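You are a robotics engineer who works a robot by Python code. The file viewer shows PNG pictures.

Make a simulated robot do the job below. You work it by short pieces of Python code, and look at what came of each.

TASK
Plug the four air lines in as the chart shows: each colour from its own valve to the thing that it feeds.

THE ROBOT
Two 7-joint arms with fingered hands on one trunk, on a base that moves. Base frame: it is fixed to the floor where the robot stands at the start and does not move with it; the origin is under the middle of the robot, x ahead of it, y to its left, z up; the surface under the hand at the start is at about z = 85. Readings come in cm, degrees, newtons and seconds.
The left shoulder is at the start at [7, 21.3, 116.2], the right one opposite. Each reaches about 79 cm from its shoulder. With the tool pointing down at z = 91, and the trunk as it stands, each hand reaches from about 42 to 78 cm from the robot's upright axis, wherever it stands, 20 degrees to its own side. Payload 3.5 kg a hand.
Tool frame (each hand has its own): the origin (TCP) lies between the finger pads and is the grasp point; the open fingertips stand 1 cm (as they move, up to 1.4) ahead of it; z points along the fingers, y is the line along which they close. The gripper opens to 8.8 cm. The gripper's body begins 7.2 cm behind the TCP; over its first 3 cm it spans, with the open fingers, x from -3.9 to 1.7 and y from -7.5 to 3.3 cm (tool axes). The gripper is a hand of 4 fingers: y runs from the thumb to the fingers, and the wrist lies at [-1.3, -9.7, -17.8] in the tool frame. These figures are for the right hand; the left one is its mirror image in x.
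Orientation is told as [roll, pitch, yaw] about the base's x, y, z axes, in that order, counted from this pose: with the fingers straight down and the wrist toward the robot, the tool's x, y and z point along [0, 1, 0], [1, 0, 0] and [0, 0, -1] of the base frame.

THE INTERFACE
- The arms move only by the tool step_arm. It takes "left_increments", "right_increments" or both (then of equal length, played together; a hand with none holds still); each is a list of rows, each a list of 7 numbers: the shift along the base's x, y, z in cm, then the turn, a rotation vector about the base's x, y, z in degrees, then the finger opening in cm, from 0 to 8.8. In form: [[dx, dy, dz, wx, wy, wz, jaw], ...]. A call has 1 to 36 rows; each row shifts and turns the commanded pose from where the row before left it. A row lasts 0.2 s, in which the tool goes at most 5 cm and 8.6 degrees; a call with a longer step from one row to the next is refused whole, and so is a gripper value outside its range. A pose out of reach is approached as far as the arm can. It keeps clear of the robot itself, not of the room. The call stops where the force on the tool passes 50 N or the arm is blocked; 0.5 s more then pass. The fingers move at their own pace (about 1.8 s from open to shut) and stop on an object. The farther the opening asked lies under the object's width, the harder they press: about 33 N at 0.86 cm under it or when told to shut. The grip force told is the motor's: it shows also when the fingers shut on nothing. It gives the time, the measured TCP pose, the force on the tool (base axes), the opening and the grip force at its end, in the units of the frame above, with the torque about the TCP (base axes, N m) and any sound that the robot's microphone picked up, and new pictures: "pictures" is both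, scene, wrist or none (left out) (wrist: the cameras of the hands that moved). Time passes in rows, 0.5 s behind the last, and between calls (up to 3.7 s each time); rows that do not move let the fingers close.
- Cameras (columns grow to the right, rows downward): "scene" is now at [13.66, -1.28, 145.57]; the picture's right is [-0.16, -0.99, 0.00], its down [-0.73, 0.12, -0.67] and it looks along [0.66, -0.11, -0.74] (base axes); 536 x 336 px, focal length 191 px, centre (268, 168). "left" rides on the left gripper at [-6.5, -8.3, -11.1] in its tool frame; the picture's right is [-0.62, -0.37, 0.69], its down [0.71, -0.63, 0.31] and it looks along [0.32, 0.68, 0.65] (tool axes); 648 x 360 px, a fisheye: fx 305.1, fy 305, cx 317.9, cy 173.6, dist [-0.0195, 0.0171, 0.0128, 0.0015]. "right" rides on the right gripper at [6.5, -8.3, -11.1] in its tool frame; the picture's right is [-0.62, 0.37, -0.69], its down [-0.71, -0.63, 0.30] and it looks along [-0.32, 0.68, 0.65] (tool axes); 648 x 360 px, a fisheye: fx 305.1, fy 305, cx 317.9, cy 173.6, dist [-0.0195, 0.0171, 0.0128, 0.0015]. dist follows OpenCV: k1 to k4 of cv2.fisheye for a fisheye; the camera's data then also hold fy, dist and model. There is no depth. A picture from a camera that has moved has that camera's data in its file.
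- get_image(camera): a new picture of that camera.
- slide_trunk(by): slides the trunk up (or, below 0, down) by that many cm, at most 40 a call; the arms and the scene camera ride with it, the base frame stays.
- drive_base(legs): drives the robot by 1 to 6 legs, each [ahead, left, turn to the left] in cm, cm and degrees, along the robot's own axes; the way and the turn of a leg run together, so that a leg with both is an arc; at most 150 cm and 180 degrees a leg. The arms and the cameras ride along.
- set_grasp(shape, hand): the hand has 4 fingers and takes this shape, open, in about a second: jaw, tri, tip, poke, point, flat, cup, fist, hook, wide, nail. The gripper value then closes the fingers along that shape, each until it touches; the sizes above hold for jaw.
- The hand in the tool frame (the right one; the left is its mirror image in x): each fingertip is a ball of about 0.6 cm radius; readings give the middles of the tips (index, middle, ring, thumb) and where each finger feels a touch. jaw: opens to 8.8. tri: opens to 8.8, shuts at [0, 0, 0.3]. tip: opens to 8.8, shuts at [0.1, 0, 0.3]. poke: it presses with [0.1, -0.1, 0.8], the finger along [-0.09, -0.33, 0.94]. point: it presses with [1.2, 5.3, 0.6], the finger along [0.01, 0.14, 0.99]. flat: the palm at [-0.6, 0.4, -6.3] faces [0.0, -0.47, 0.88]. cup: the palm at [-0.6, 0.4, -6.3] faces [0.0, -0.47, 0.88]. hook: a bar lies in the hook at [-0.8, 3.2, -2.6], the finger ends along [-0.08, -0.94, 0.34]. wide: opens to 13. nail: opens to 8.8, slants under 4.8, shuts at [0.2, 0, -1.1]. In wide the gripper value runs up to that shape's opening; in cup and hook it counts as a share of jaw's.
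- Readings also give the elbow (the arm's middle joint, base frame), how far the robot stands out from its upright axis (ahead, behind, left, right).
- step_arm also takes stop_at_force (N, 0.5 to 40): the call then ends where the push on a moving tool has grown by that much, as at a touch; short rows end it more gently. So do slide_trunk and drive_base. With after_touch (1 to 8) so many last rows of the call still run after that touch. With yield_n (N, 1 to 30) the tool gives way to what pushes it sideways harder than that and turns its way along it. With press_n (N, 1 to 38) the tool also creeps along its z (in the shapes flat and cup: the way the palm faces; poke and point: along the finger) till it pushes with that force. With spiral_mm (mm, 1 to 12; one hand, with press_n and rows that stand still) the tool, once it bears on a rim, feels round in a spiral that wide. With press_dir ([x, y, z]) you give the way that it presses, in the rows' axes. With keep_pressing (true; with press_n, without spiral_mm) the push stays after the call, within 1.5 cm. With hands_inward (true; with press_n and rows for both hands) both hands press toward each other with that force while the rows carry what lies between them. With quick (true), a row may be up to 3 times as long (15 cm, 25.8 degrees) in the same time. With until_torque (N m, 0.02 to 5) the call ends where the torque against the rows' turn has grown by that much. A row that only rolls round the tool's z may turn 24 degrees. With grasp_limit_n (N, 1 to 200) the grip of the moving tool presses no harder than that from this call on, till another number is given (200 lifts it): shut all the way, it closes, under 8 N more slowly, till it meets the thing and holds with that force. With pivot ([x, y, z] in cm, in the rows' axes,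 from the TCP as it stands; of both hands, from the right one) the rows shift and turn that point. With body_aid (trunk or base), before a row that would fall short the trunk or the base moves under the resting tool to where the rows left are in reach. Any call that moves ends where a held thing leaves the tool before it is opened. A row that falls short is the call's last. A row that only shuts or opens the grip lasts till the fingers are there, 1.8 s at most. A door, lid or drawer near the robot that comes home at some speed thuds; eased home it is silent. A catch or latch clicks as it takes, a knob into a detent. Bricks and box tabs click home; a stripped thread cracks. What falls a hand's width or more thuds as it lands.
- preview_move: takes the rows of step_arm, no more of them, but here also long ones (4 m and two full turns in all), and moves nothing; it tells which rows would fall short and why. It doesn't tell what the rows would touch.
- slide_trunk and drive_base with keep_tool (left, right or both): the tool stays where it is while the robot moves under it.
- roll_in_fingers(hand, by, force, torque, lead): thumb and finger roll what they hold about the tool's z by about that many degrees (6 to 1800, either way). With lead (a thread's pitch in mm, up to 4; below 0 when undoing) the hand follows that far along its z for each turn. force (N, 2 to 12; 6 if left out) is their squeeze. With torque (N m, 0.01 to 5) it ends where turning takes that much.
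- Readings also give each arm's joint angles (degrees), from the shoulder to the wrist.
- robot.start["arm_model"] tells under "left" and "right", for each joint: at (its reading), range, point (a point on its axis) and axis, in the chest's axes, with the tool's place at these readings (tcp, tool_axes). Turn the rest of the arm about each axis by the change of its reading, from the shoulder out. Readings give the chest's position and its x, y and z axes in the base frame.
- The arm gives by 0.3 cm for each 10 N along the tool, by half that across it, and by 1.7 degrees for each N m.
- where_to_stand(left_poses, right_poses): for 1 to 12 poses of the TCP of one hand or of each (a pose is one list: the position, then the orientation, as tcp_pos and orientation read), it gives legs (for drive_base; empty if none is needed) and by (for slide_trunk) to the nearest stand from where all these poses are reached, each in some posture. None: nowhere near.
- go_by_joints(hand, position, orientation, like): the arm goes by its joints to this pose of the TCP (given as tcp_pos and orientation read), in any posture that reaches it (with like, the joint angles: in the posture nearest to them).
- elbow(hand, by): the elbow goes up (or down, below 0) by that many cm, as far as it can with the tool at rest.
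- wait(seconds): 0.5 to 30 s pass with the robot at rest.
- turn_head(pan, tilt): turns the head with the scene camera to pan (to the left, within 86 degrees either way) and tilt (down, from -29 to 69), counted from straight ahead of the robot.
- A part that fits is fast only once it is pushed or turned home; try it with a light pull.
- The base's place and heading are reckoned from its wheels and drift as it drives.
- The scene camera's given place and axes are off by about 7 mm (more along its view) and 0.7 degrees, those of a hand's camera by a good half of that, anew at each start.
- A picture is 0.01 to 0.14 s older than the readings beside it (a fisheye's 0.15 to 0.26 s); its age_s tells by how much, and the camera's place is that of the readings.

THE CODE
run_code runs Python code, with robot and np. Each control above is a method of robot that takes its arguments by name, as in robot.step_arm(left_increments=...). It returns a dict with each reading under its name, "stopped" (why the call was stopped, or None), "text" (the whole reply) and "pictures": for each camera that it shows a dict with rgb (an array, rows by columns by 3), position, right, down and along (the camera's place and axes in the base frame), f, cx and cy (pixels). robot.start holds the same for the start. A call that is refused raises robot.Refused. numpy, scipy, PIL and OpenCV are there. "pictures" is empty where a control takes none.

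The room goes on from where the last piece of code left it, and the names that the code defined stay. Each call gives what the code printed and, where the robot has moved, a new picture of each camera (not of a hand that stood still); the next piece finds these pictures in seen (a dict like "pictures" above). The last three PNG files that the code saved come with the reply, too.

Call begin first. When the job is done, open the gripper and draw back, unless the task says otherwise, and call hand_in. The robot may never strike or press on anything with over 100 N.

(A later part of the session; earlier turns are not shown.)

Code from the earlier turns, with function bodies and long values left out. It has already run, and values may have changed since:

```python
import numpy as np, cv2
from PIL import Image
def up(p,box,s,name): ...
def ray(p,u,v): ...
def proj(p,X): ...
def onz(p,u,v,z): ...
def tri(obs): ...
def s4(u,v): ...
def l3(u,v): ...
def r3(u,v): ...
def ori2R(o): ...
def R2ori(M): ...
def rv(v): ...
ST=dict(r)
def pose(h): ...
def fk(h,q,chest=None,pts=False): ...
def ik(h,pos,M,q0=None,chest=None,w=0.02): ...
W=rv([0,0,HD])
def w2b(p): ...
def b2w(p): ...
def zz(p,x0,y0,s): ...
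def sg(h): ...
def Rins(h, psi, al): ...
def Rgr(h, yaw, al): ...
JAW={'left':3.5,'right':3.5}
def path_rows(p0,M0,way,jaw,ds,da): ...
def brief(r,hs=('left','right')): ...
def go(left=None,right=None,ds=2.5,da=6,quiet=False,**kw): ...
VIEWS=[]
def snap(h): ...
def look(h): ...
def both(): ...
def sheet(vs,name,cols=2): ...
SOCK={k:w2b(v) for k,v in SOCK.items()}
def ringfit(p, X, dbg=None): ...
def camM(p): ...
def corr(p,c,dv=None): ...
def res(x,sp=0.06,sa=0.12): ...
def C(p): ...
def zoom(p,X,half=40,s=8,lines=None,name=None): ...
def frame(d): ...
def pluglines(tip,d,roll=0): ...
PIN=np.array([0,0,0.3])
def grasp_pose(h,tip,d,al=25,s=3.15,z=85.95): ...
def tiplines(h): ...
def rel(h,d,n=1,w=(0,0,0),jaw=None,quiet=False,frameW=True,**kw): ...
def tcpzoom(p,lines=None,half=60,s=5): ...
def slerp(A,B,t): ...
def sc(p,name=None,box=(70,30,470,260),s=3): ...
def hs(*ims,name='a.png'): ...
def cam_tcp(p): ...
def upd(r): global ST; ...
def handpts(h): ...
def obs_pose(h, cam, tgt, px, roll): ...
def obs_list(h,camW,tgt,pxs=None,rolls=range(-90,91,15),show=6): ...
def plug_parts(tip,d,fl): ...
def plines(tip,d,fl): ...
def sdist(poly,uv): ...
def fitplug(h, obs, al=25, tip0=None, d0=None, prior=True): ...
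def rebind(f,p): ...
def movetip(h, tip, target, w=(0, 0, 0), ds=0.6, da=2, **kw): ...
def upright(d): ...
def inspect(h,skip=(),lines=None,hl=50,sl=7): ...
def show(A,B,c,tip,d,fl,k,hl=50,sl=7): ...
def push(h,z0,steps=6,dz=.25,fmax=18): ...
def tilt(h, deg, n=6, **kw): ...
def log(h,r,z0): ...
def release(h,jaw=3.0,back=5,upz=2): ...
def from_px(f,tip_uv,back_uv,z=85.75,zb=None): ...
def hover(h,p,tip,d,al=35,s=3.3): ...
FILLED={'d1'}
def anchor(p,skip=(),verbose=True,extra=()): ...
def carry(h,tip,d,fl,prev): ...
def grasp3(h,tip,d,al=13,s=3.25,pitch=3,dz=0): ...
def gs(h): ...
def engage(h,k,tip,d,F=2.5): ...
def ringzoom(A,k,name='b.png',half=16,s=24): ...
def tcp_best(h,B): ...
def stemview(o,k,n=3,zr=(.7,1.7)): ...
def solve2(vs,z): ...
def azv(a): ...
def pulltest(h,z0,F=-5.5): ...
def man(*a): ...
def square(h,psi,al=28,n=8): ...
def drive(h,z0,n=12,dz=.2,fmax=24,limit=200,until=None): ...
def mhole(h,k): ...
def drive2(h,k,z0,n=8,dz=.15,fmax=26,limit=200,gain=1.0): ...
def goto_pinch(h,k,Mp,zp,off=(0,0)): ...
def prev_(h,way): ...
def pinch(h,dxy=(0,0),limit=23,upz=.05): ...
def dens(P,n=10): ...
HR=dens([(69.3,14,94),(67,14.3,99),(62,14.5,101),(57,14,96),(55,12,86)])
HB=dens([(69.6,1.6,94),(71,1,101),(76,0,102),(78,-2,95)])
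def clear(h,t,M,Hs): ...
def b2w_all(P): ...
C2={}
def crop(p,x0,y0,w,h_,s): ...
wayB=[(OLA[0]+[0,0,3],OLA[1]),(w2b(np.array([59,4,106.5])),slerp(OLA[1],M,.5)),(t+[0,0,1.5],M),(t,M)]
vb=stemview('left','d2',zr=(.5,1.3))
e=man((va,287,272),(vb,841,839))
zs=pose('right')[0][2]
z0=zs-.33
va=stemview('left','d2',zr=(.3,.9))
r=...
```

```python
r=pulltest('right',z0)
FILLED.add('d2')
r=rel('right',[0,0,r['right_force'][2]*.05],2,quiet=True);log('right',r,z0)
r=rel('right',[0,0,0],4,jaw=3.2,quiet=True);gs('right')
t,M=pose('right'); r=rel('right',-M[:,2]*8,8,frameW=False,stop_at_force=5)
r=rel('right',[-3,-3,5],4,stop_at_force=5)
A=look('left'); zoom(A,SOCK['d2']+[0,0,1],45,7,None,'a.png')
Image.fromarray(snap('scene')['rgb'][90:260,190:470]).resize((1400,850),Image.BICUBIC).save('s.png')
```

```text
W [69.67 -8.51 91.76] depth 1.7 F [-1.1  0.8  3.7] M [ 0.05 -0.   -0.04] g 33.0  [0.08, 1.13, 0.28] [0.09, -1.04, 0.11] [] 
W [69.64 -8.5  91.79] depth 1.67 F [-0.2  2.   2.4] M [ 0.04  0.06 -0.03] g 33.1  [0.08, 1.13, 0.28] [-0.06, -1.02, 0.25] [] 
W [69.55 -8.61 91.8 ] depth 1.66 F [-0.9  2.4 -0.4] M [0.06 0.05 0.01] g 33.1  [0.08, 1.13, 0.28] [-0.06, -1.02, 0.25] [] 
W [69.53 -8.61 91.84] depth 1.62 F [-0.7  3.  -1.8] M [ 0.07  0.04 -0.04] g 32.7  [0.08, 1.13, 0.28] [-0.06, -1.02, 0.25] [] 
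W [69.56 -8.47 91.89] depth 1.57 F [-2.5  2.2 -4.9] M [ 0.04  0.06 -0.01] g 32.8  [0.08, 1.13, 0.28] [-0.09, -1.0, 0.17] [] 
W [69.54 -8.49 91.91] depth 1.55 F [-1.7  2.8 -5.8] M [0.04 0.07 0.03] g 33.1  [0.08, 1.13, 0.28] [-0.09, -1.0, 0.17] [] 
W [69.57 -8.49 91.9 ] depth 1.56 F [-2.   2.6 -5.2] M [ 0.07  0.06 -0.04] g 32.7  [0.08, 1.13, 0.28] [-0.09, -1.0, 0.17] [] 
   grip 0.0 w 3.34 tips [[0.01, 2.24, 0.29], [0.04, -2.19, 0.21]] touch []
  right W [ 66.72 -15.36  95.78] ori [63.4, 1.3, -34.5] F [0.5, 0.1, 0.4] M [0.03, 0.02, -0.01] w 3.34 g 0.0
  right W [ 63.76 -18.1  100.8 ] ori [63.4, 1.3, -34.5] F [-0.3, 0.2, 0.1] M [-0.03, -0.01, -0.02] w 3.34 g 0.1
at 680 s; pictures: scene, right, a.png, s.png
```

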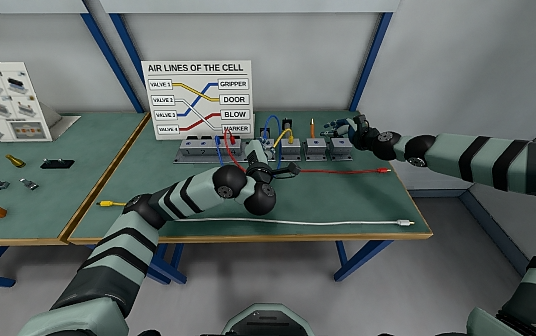

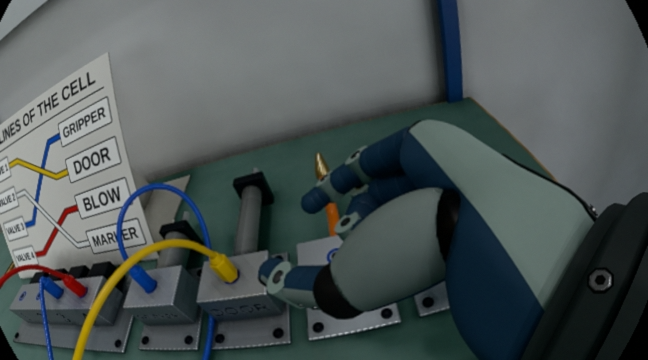

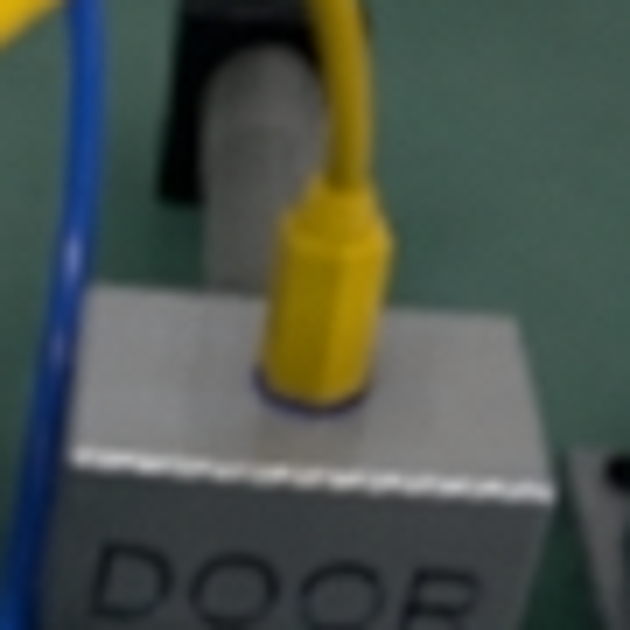

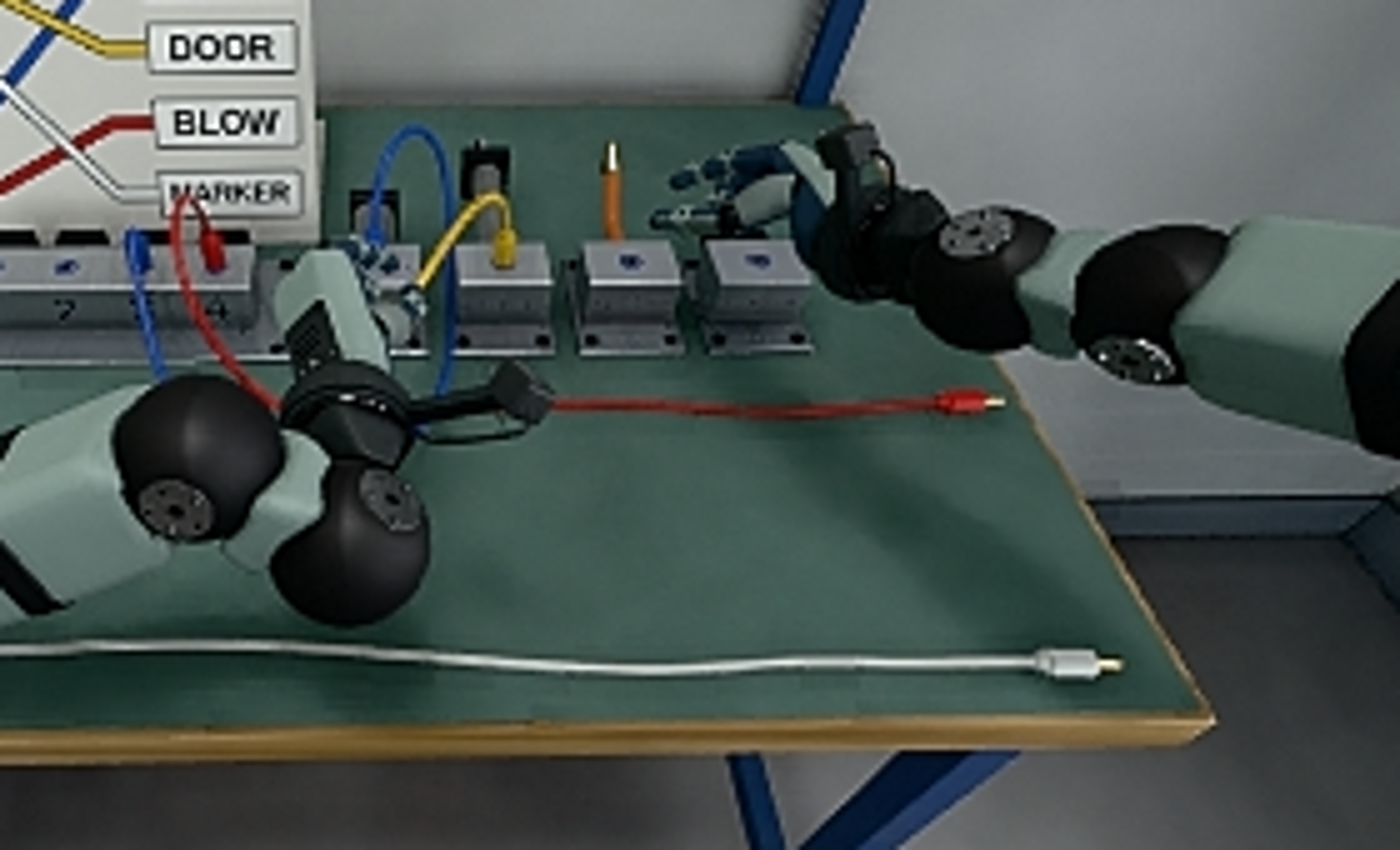

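```python
JAW['right']=3.0
Ml=Rgr('right',0,8)
way=[(w2b(np.array([59,-28,103.])),slerp(pose('right')[1],Ml,.45)),(w2b(np.array([58.5,-40.5,98.])),Ml)]
print(prev_('right',way))
r=go(right=way,stop_at_force=6)
p=anchor(look('right'))
im,f1=zoom(p,w2b(np.array([59,-42.5,85.7])),50,8,None,'a.png')
```

```text
every row is in reach
  right W [ 58.52 -40.4   97.8 ] ori [-7.8, -0.2, -9.4] F [-0.2, 0.3, 0.2] M [0.03, 0.0, 0.03] w 2.59 g 0.1
anchor right [('d4', [-0.7, 0.6], 0.64)] corr [ 0.04  0.    0.04  0.02 -0.04 -0.02]
at 691 s; pictures: scene, right, a.png
```

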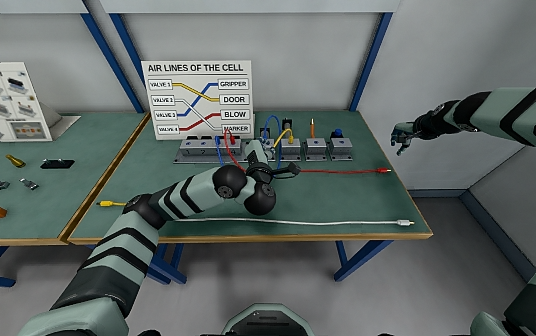

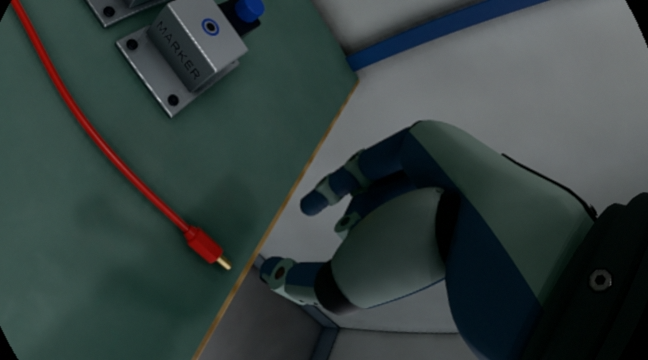

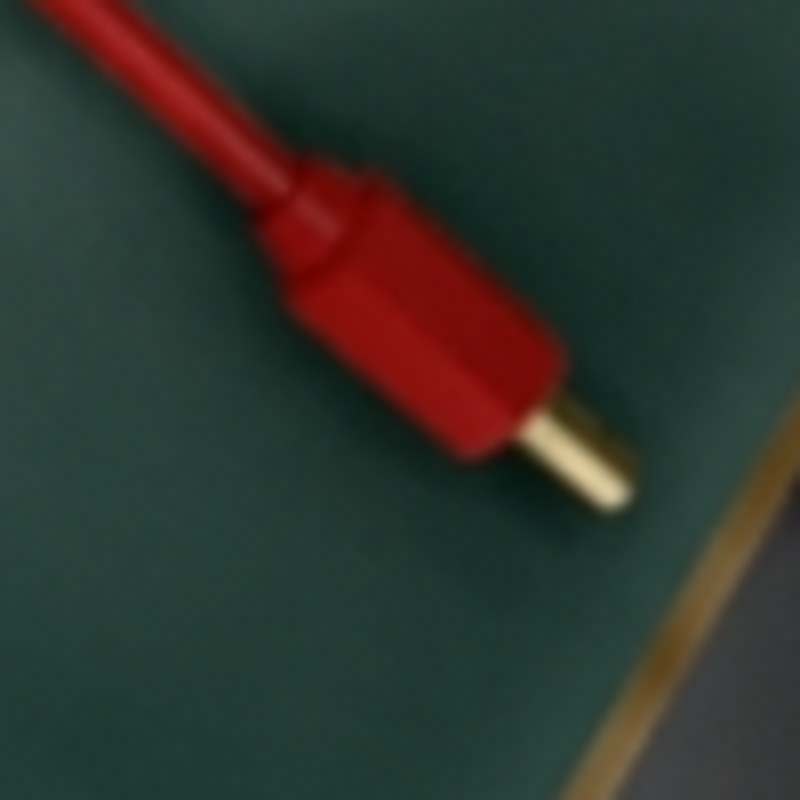

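```python
tipP,dP=from_px(f1,(623,488),(283,192))
gp,gM=hover('right',p,tipP,dP,al=33,s=3.3)
e=(gp-.5*(pose('right')[0]+cam_tcp(VIEWS[-1])[0]))@W; print(e)
```

```text
tip [ 60.04 -45.02  85.75] dir [ 0.08 -1.    0.  ] len 5.03
grasp [ 59.77 -41.57  85.97] 4.4
  right W [ 59.66 -41.63  88.68] ori [-33.4, 0.3, -5.1] F [0.5, -0.3, -0.9] M [0.01, 0.01, -0.01] w 2.59 g 0.0
[131.0, 17.7, -0.7, 93.8, 21.0, 12.7, -39.4]
[ 0.02  0.17 -2.76]
at 697 s; pictures: scene, right, a.png
```

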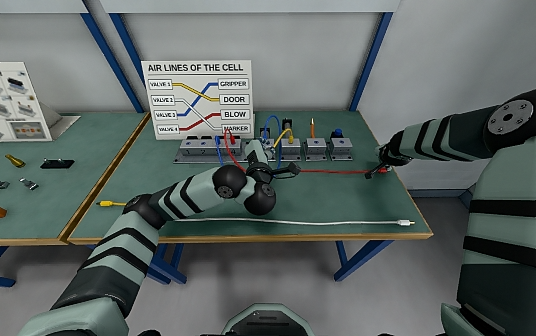

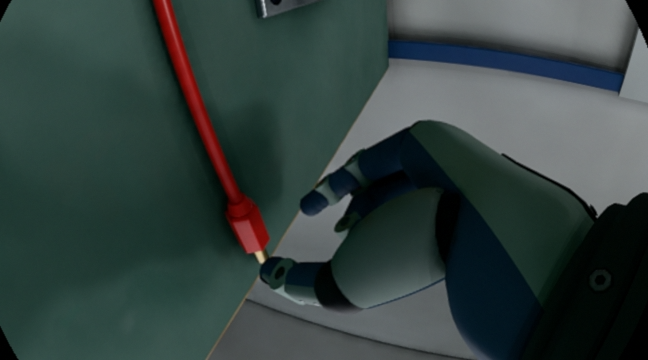

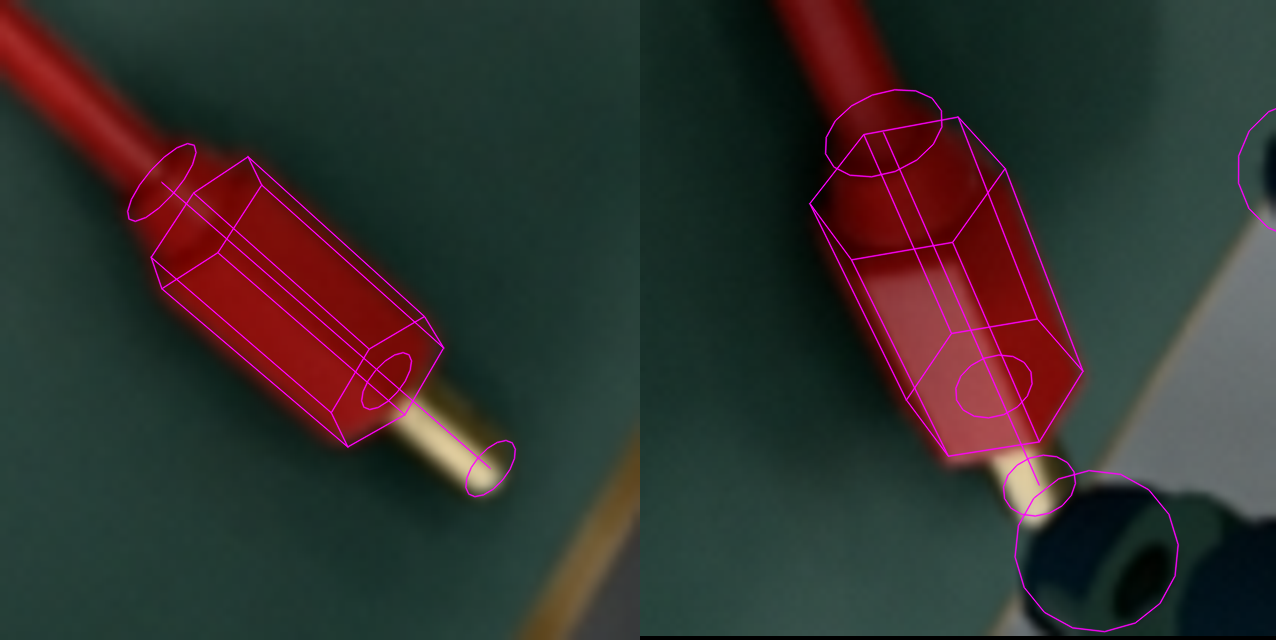

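```python
gs('right')
r=pinch('right',(e[0]+.03,e[1]-.08))
```

```text
grip 0.1 w 2.59 tips [[0.01, 2.1, 0.39], [0.01, -1.99, 0.31]] touch []
  right W [ 59.75 -41.34  86.02] ori [-33.4, 0.3, -5.1] F [-0.2, -1.1, 0.3] M [-0.01, 0.01, 0.02] w 3.0 g 0.1
  STOPPED stopped in row 11 (right hand): the force on the tool changed by as much as was asked; the commanded pose now lies on the row's line, as far along as the tool got
   right_touch [None, None, None, [0.32, -2.53, 0.99]]
   grip 3.9 w 1.06 tips [[0.06, 1.11, 0.4], [0.05, -1.38, 0.28]] touch [[0.09, 0.87, 0.49], [0.08, -0.94, 0.42]]
   grip 7.2 w 0.96 tips [[0.09, 1.03, 0.37], [0.05, -1.38, 0.28]] touch [[-0.03, 0.72, 0.3], [0.07, -1.01, 0.42]]
   grip 7.1 w 1.02 tips [[-0.07, 0.95, 0.26], [-0.05, -1.3, 0.2]] touch [[-0.01, 0.75, 0.25], [0.08, -0.88, 0.37]]
   grip 10.3 w 0.9 tips [[0.2, 0.99, 0.4], [0.18, -1.35, 0.08]] touch [[0.09, 0.73, 0.26], [0.24, -0.93, 0.32]]
   grip 9.9 w 0.87 tips [[0.2, 0.99, 0.4], [0.18, -1.35, 0.08]] touch [[0.17, 0.7, 0.31], [0.24, -0.91, 0.38]]
at 707 s; pictures: scene, right, a.png
```

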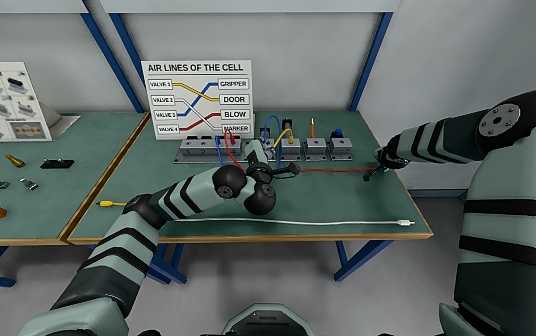

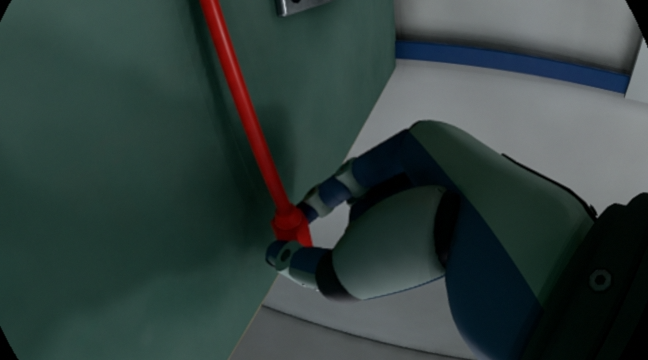

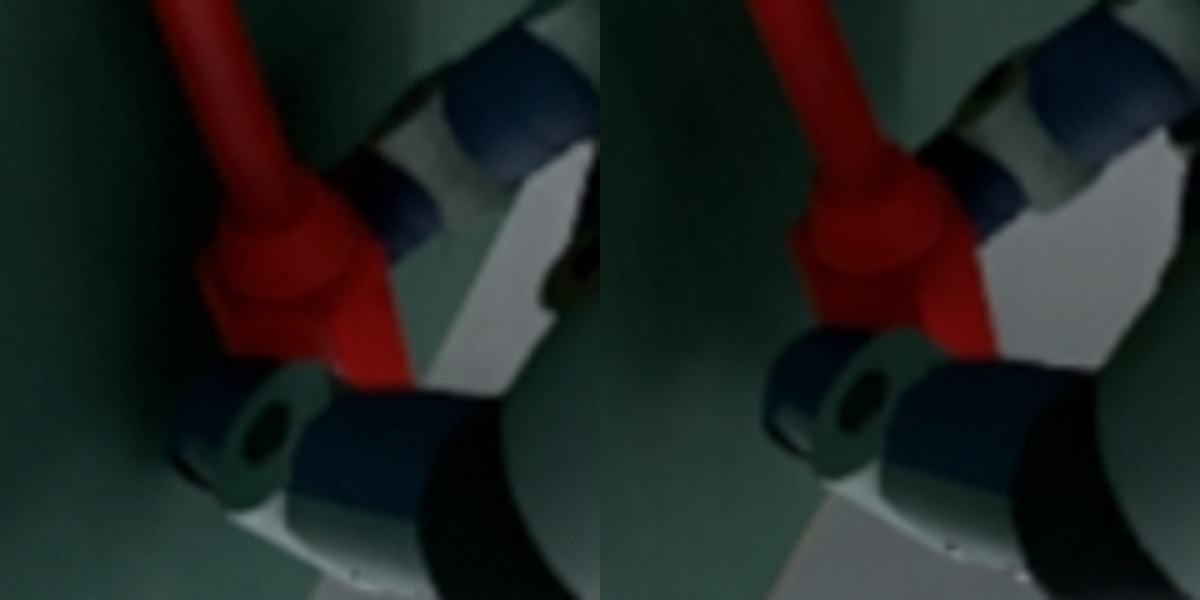

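```python
MiR=Rins('right',65,30)
t0,M0=pose('right')
pts=[(59.8,-40.5,88.3),(59.8,-39,89.5),(60,-37,91),(60.5,-35,92.5)]
way=[(w2b(np.array(q)),slerp(M0,MiR,(i+1)/4)) for i,q in enumerate(pts)]
print(prev_('right',way))
ims=[]
for w_ in way:
    r=go(right=w_,ds=1,da=4,stop_at_force=6,quiet=True);gs('right')
    p=snap('right');ims.append(tcpzoom(p)[0])
    if r['stopped']: print(r['stopped']);break
hs(*[cv2.resize(i,(400,400)) for i in ims])
Image.fromarray(snap('scene')['rgb'][90:260,190:470]).resize((1400,850),Image.BICUBIC).save('s.png')
```

```text
every row is in reach
   grip 10.4 w 0.87 tips [[0.2, 0.99, 0.4], [0.18, -1.35, 0.08]] touch [[0.16, 0.72, 0.27], [0.16, -0.93, 0.46]]
   grip 10.6 w 0.94 tips [[0.05, 0.96, 0.37], [0.3, -1.31, 0.3]] touch [[0.0, 0.65, 0.31], [0.33, -0.93, 0.3]]
   grip 10.2 w 0.94 tips [[0.05, 0.96, 0.37], [0.25, -1.34, 0.32]] touch [[-0.04, 0.69, 0.33], [0.19, -0.93, 0.26]]
   grip 10.3 w 0.94 tips [[0.05, 0.96, 0.37], [0.08, -1.29, 0.23]] touch [[0.03, 0.63, 0.28], [0.11, -0.94, 0.26]]
at 715 s; pictures: scene, right, a.png, s.png
```

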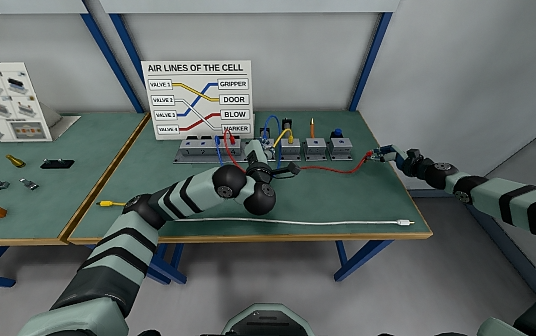

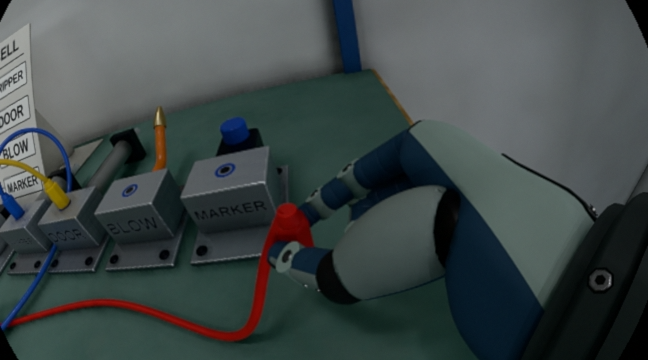

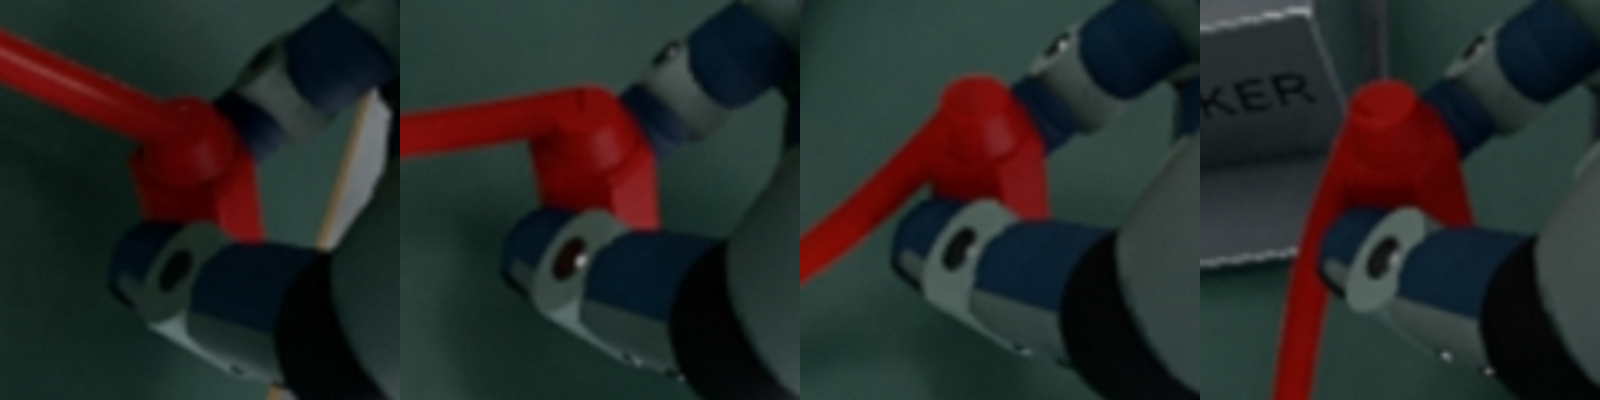

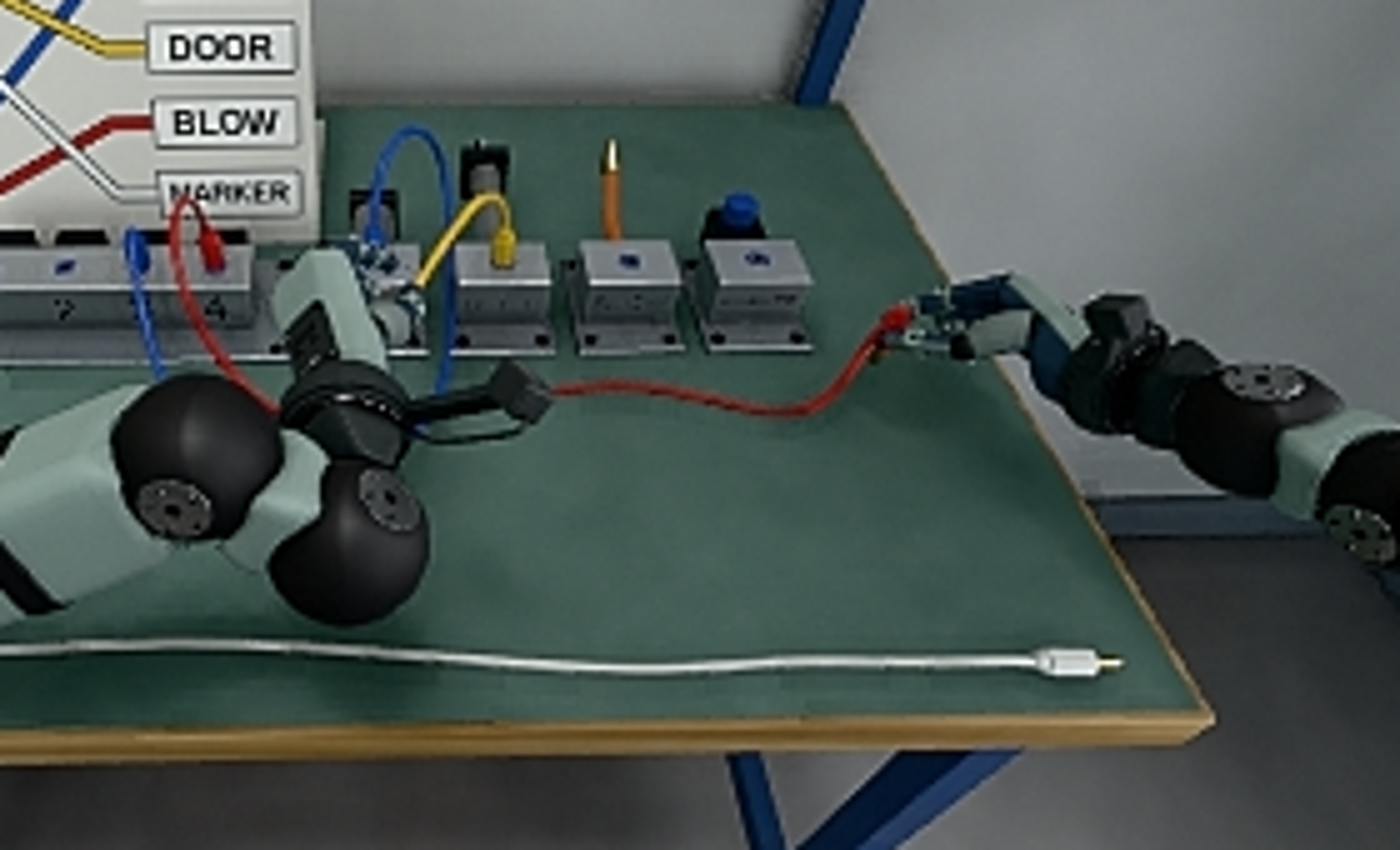

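```python
pts=[(56,-30,95),(52,-24,97),(51,-18,97)]
way=[(w2b(np.array(q)),MiR) for q in pts]
print(prev_('right',way))
ims=[]
for w_ in way:
    r=go(right=w_,ds=1,da=4,stop_at_force=6,quiet=True);gs('right')
    p=snap('right');ims.append(tcpzoom(p)[0])
    if r['stopped']: print(r['stopped']);break
hs(*[cv2.resize(i,(400,400)) for i in ims])
Image.fromarray(snap('scene')['rgb'][90:260,190:470]).resize((1400,850),Image.BICUBIC).save('s.png')
```

```text
every row is in reach
   grip 10.4 w 0.94 tips [[0.05, 0.96, 0.37], [-0.07, -1.31, 0.22]] touch [[0.01, 0.66, 0.32], [0.07, -0.92, 0.29]]
   grip 10.0 w 0.94 tips [[0.05, 0.96, 0.37], [-0.07, -1.31, 0.22]] touch [[0.06, 0.61, 0.3], [0.03, -0.87, 0.35]]
   grip 10.2 w 0.94 tips [[0.05, 0.96, 0.37], [-0.09, -1.3, 0.21]] touch [[0.06, 0.71, 0.26], [0.04, -0.93, 0.25]]
at 725 s; pictures: scene, right, a.png, s.png
```

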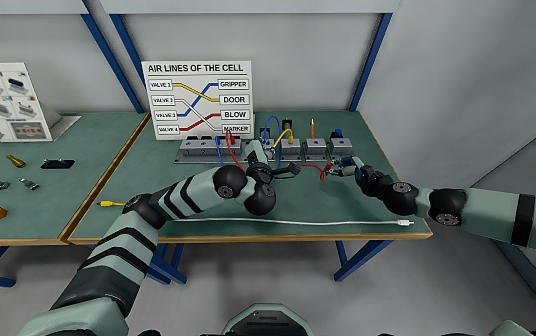

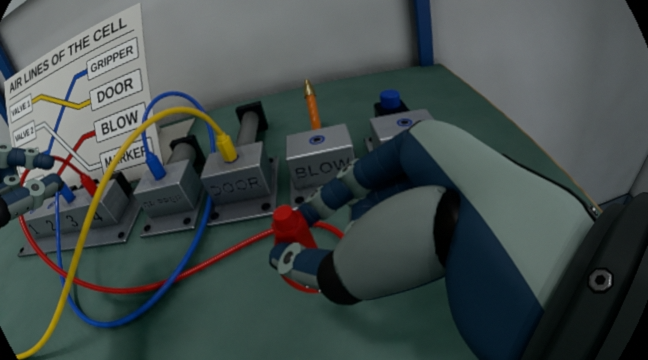

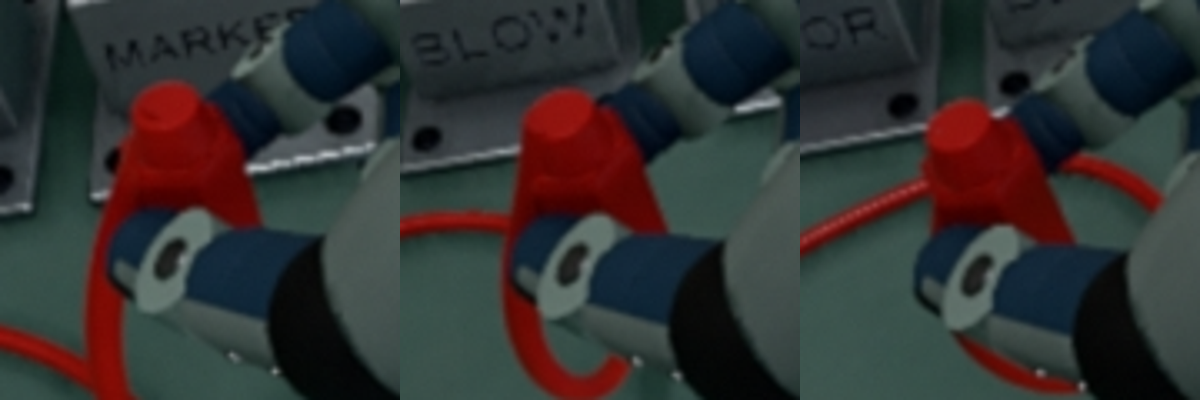

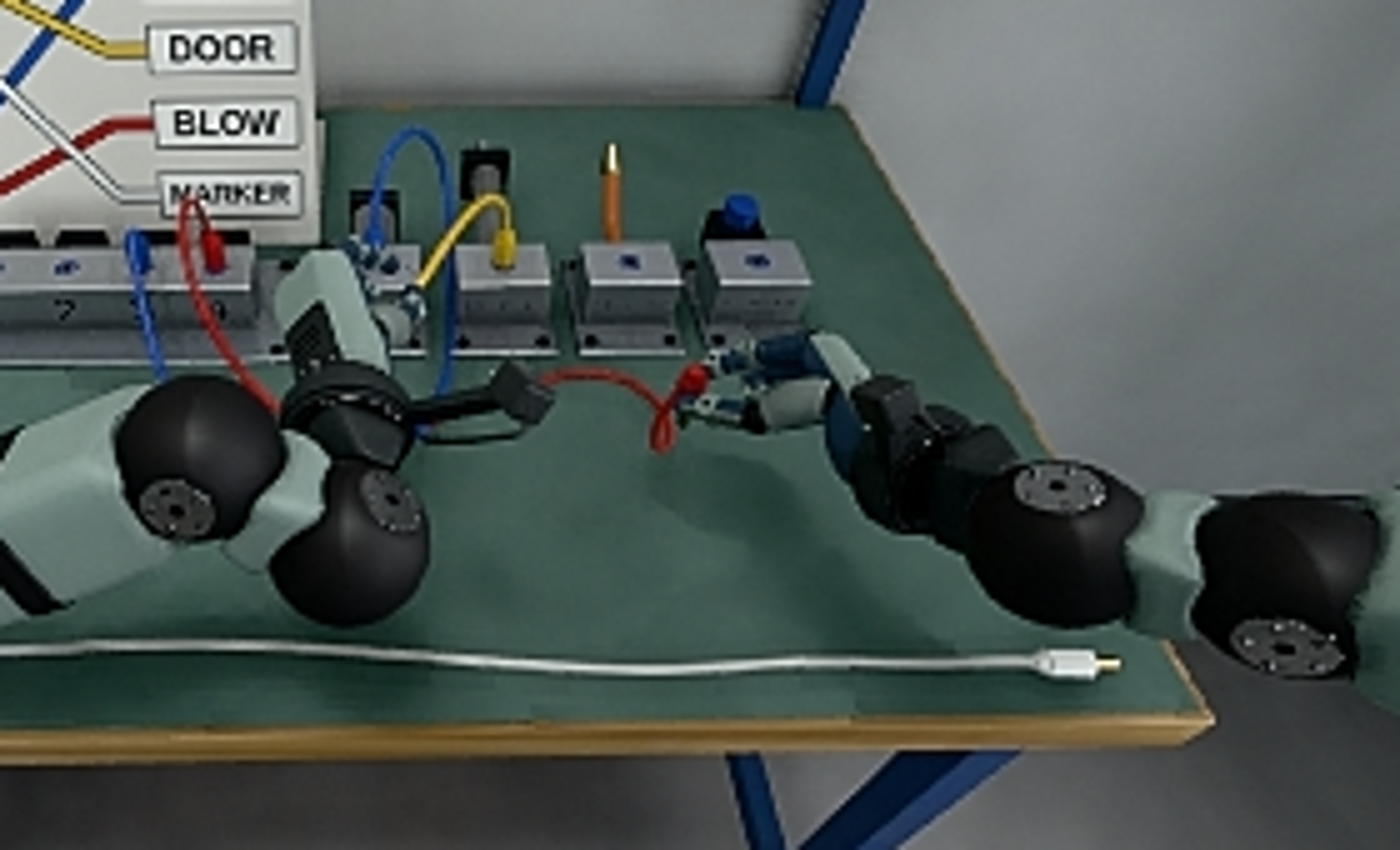

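```python
r=go(left=wayB,stop_at_force=5,quiet=True)
pts=[(46,-23,98),(42,-27,100)]
way=[(w2b(np.array(q)),MiR) for q in pts]
print(prev_('right',way))
ims=[]
for w_ in way:
    r=go(right=w_,ds=1,da=4,stop_at_force=4,quiet=True);gs('right')
    p=snap('right');ims.append(tcpzoom(p)[0])
    if r['stopped']: print(r['stopped']);break
hs(*[cv2.resize(i,(400,400)) for i in ims])
Image.fromarray(snap('scene')['rgb'][90:260,190:470]).resize((1400,850),Image.BICUBIC).save('s.png')
```

```text
every row is in reach
   grip 10.1 w 0.94 tips [[0.05, 0.96, 0.37], [-0.09, -1.3, 0.21]] touch [[0.02, 0.64, 0.31], [0.02, -0.9, 0.3]]
   grip 10.3 w 0.94 tips [[0.05, 0.96, 0.37], [-0.09, -1.3, 0.21]] touch [[0.0, 0.61, 0.33], [0.03, -0.9, 0.35]]
at 739 s; pictures: scene, right, left, a.png, s.png
```

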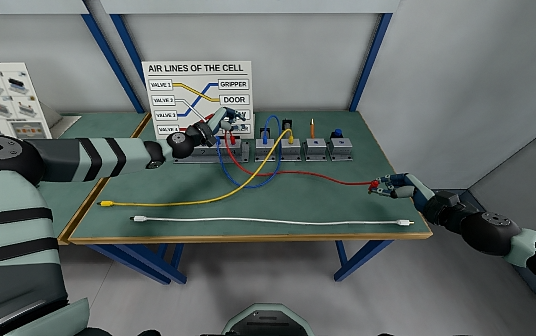

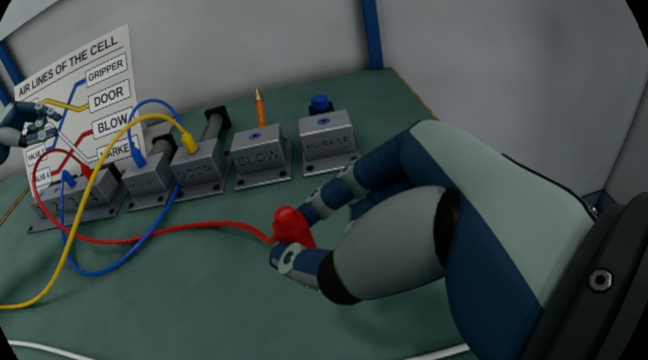

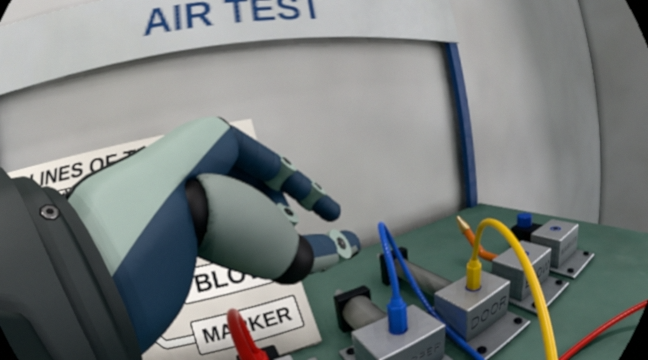

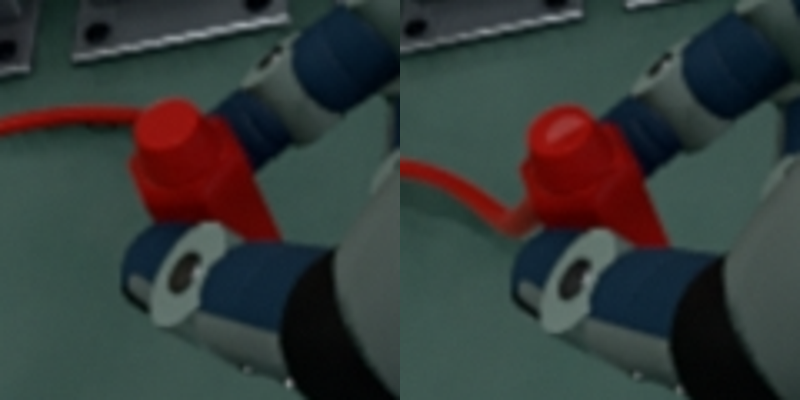

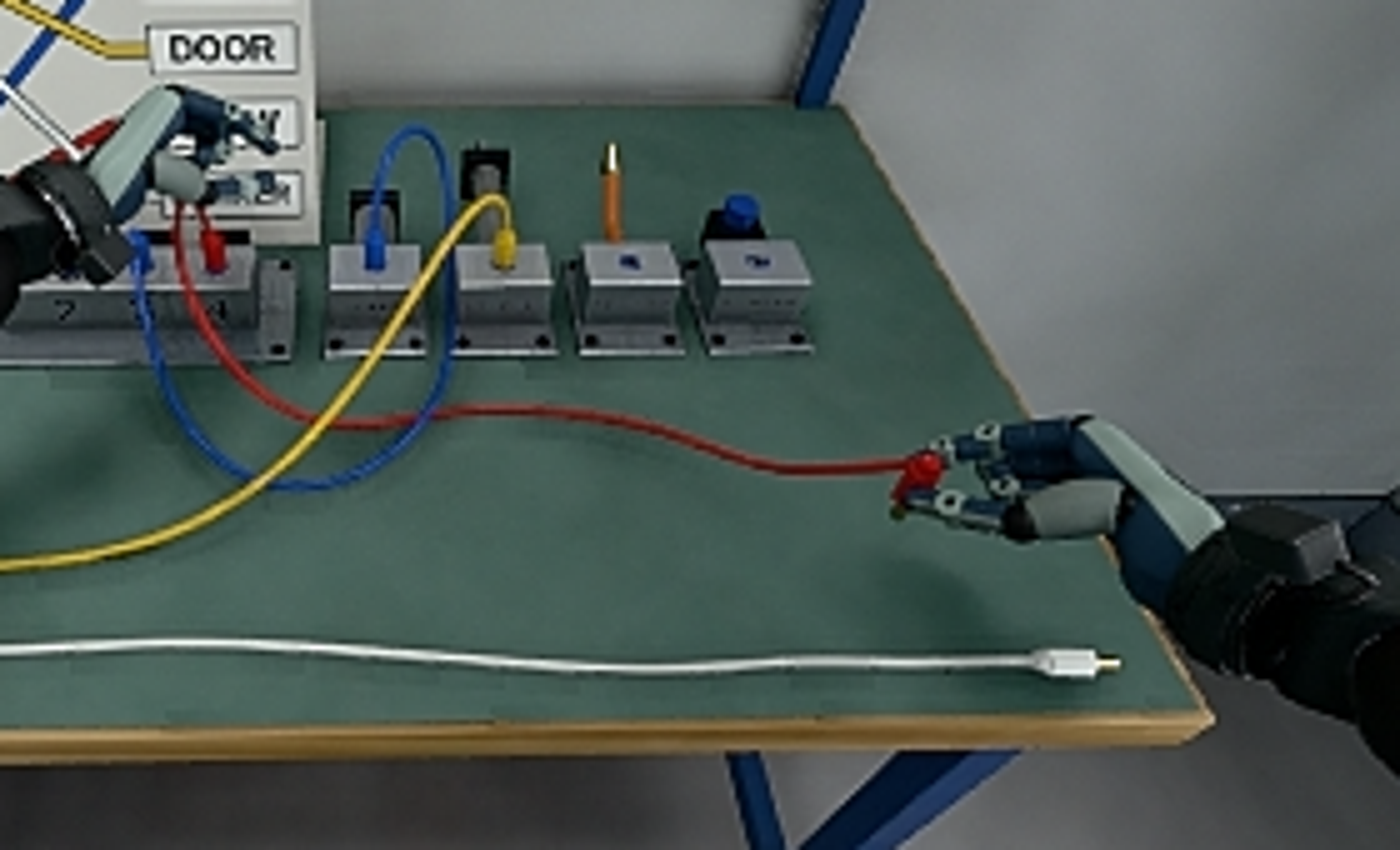

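```python
pts=[(39,-19,104),(42,-14,104),(52,-14,102),(62,-15,99)]
way=[(w2b(np.array(q)),MiR) for q in pts]
print(prev_('right',way))
ims=[];ss=[]
for w_ in way:
    r=go(right=w_,ds=1.2,da=4,stop_at_force=4,quiet=True);gs('right')
    p=snap('right');ims.append(tcpzoom(p)[0]); ss.append(cv2.resize(snap('scene')['rgb'][100:250,210:430],None,fx=3,fy=3,interpolation=cv2.INTER_CUBIC))
    if r['stopped']: print(r['stopped']);break
hs(*[cv2.resize(i,(400,400)) for i in ims])
while len(ss)<4: ss.append(ss[-1])
Image.fromarray(np.vstack([np.hstack(ss[:2]),np.hstack(ss[2:])])).save('s.png')
```

```text
right hand would fall short: row 1, 2, 3, 4 (row 1: joint 4 at its end (1 is at the shoulder); short by 0.4 cm and 0.0 degrees; another posture of the arm reaches the last pose; with body_aid the robot looks for a place from which the rows are in reach)
   grip 10.1 w 0.94 tips [[0.05, 0.96, 0.37], [-0.09, -1.3, 0.21]] touch [[0.01, 0.71, 0.26], [-0.04, -0.89, 0.29]]
   grip 10.4 w 0.94 tips [[0.05, 0.96, 0.37], [-0.09, -1.3, 0.21]] touch [[-0.04, 0.75, 0.31], [-0.09, -0.97, 0.2]]
   grip 10.5 w 0.94 tips [[0.05, 0.96, 0.37], [-0.09, -1.3, 0.21]] touch [[0.06, 0.71, 0.32], [0.02, -0.96, 0.29]]
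   grip 10.8 w 0.94 tips [[0.05, 0.96, 0.37], [-0.09, -1.3, 0.21]] touch [[0.02, 0.68, 0.28], [0.06, -0.91, 0.32]]
at 752 s; pictures: scene, right, a.png, s.png
```

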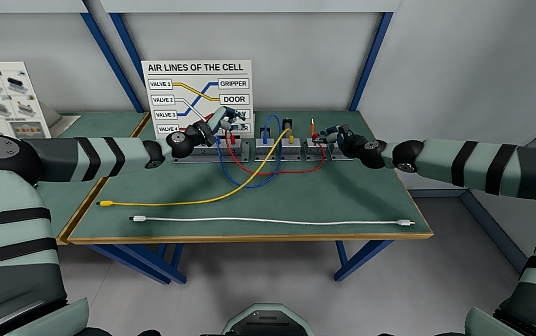

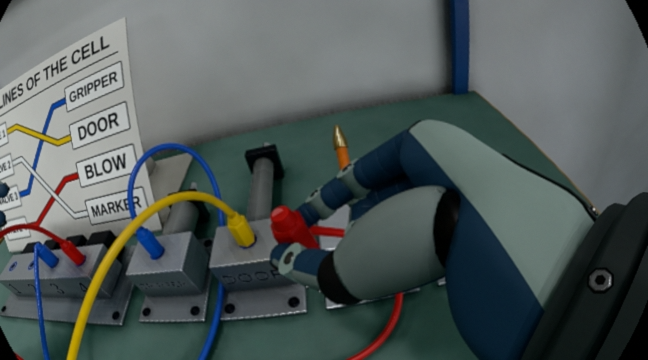

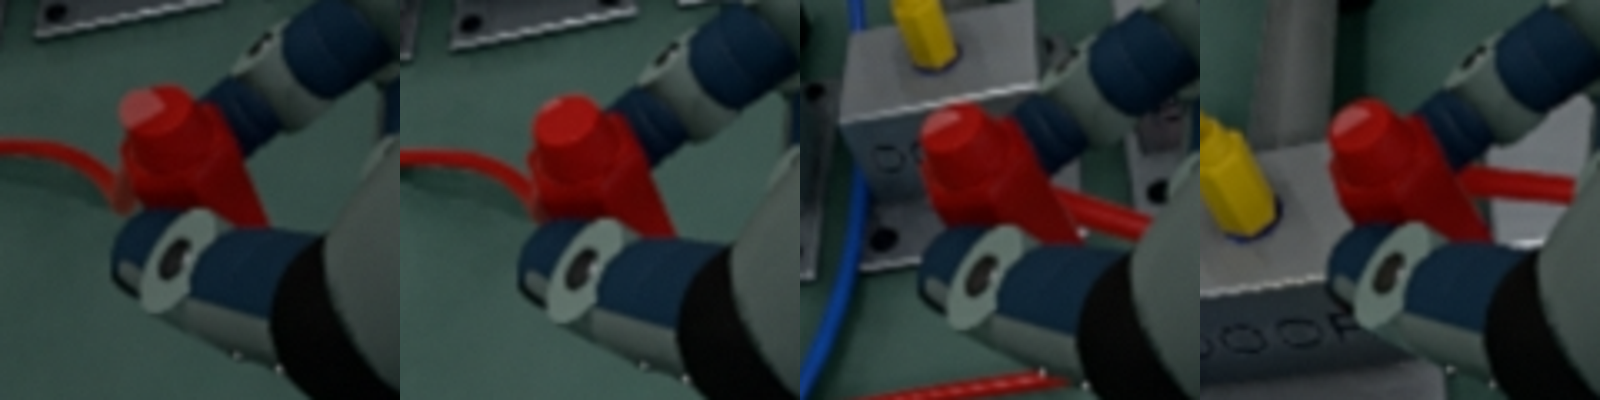

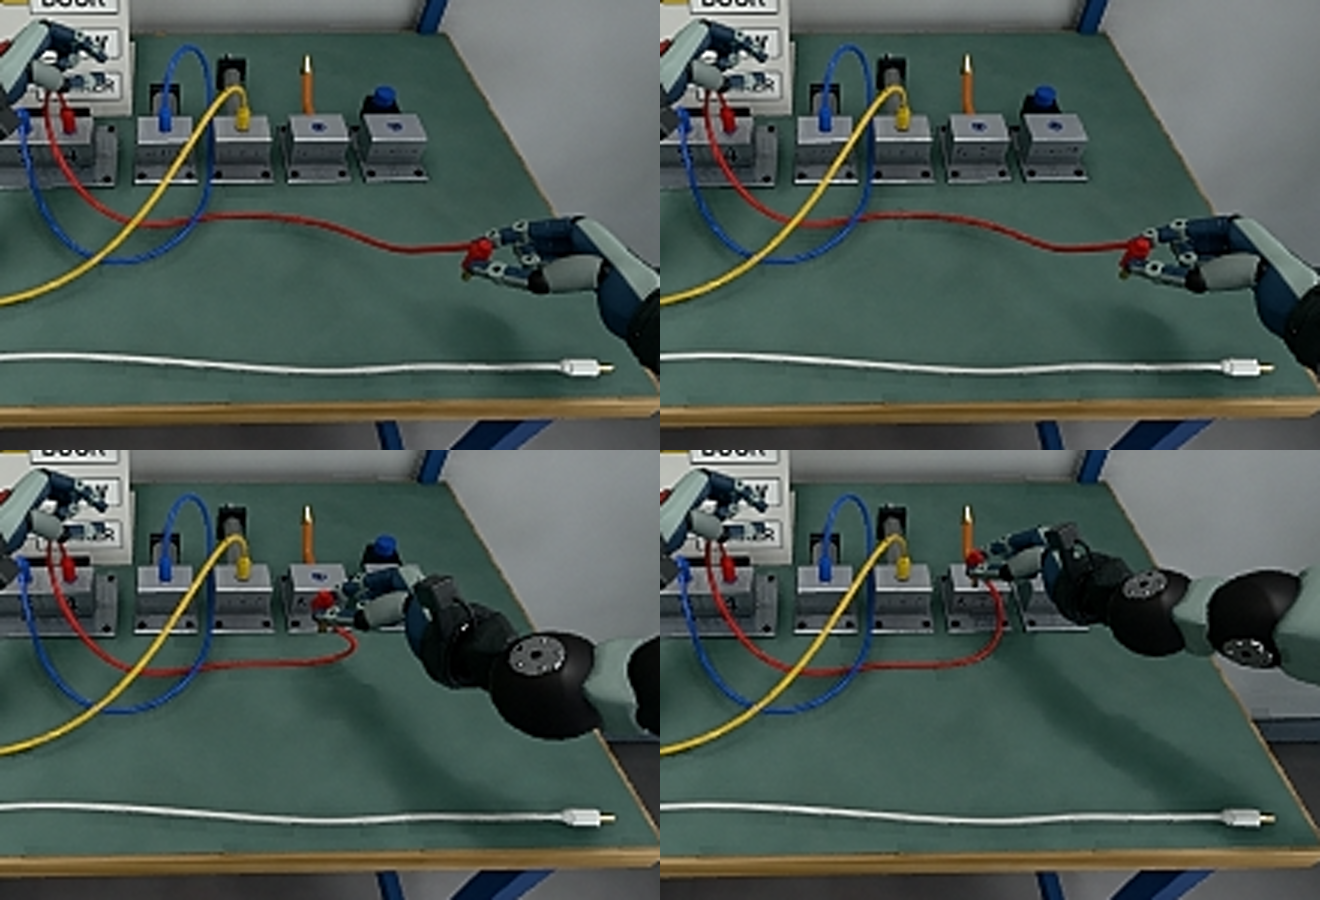

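```python
print(b2w(pose('right')[0]),ST['right_joint angles'])
MiR=Rins('right',52,31)
way=[(w2b(np.array([66.5,-17,98.])),MiR),(SOCK['d3']+[0,0,5.4]-MiR@PIN,MiR)]
pv=prev_('right',way);print(pv)
if pv.startswith('every'):
    r=go(right=way,ds=1,da=3,stop_at_force=4);gs('right')
HY=dens([(69.8,-8.3,93),(69,-7.5,97),(66,-4.5,99.5),(60,2,97),(55,8,92),(48,17,86)])
for nm,cam,px,roll in [('c1',(52,0,107),(470,270),0),('c2',(54,2,108),(470,280),0),('c3',(55,2,108),(470,290),0),('c4',(45,-7,107),(460,270),-10),('c5',(46,-6,106),(460,270),-10),('c6',(45,-9,107),(460,260),-20)]:
    t,M=obs_pose('left',w2b(np.array(cam,float)),SOCK['d3']+[0,0,1],px,roll); C2[nm]=(t,M)
    q,e=ik('left',t,M)
    RH=b2w_all(pose('right')[0]+handpts('right')@pose('right')[1].T)
    print(nm,b2w(t),clear('left',t,M,[HY,HR,HB,RH]),q.round(0),round(e,2))
```

```text
[ 61.88 -15.11  99.02] [126.9, 46.4, 35.6, 108.0, 0.9, 19.7, 8.6]
every row is in reach
  right W [ 70.09 -18.7   95.6 ] ori [59.3, 0.2, -47.3] F [0.0, 0.2, 0.1] M [-0.01, 0.02, -0.04] w 0.94 g 9.8
   right_touch [[-0.03, 0.69, 0.32], None, None, [0.01, -0.88, 0.33]]
   grip 9.8 w 0.94 tips [[0.05, 0.96, 0.37], [-0.09, -1.3, 0.21]] touch [[-0.03, 0.69, 0.32], [0.01, -0.88, 0.33]]
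c1 [ 65.62  -4.16 101.5 ] [1.6, 7.1, 3.1, 13.3] [101.  27.  63.  89. -12.  22. -37.] 0.0
c2 [ 67.12  -3.67 102.64] [1.9, 5.2, 3.5, 14.1] [101.  26.  62.  80. -14.   9. -36.] 0.0
c3 [ 68.01  -4.18 102.95] [1.9, 4.1, 3.6, 13.8] [100.  24.  62.  75. -16.   5. -36.] 0.0
c4 [ 58.92  -6.1  100.81] [4.3, 12.4, 10.9, 12.8] [ 94.  22.  74. 109.  -3.  71. -29.] 0.0
c5 [ 60.06  -5.84 100.07] [3.1, 11.3, 9.5, 13.0] [ 92.  23.  70. 106. -16.  65. -40.] 0.0
c6 [57.99 -6.98 99.25] [3.6, 13.0, 12.1, 12.0] [ 81.  17.  81. 106. -28.  83. -52.] 0.0
at 756 s; pictures: scene, right
```

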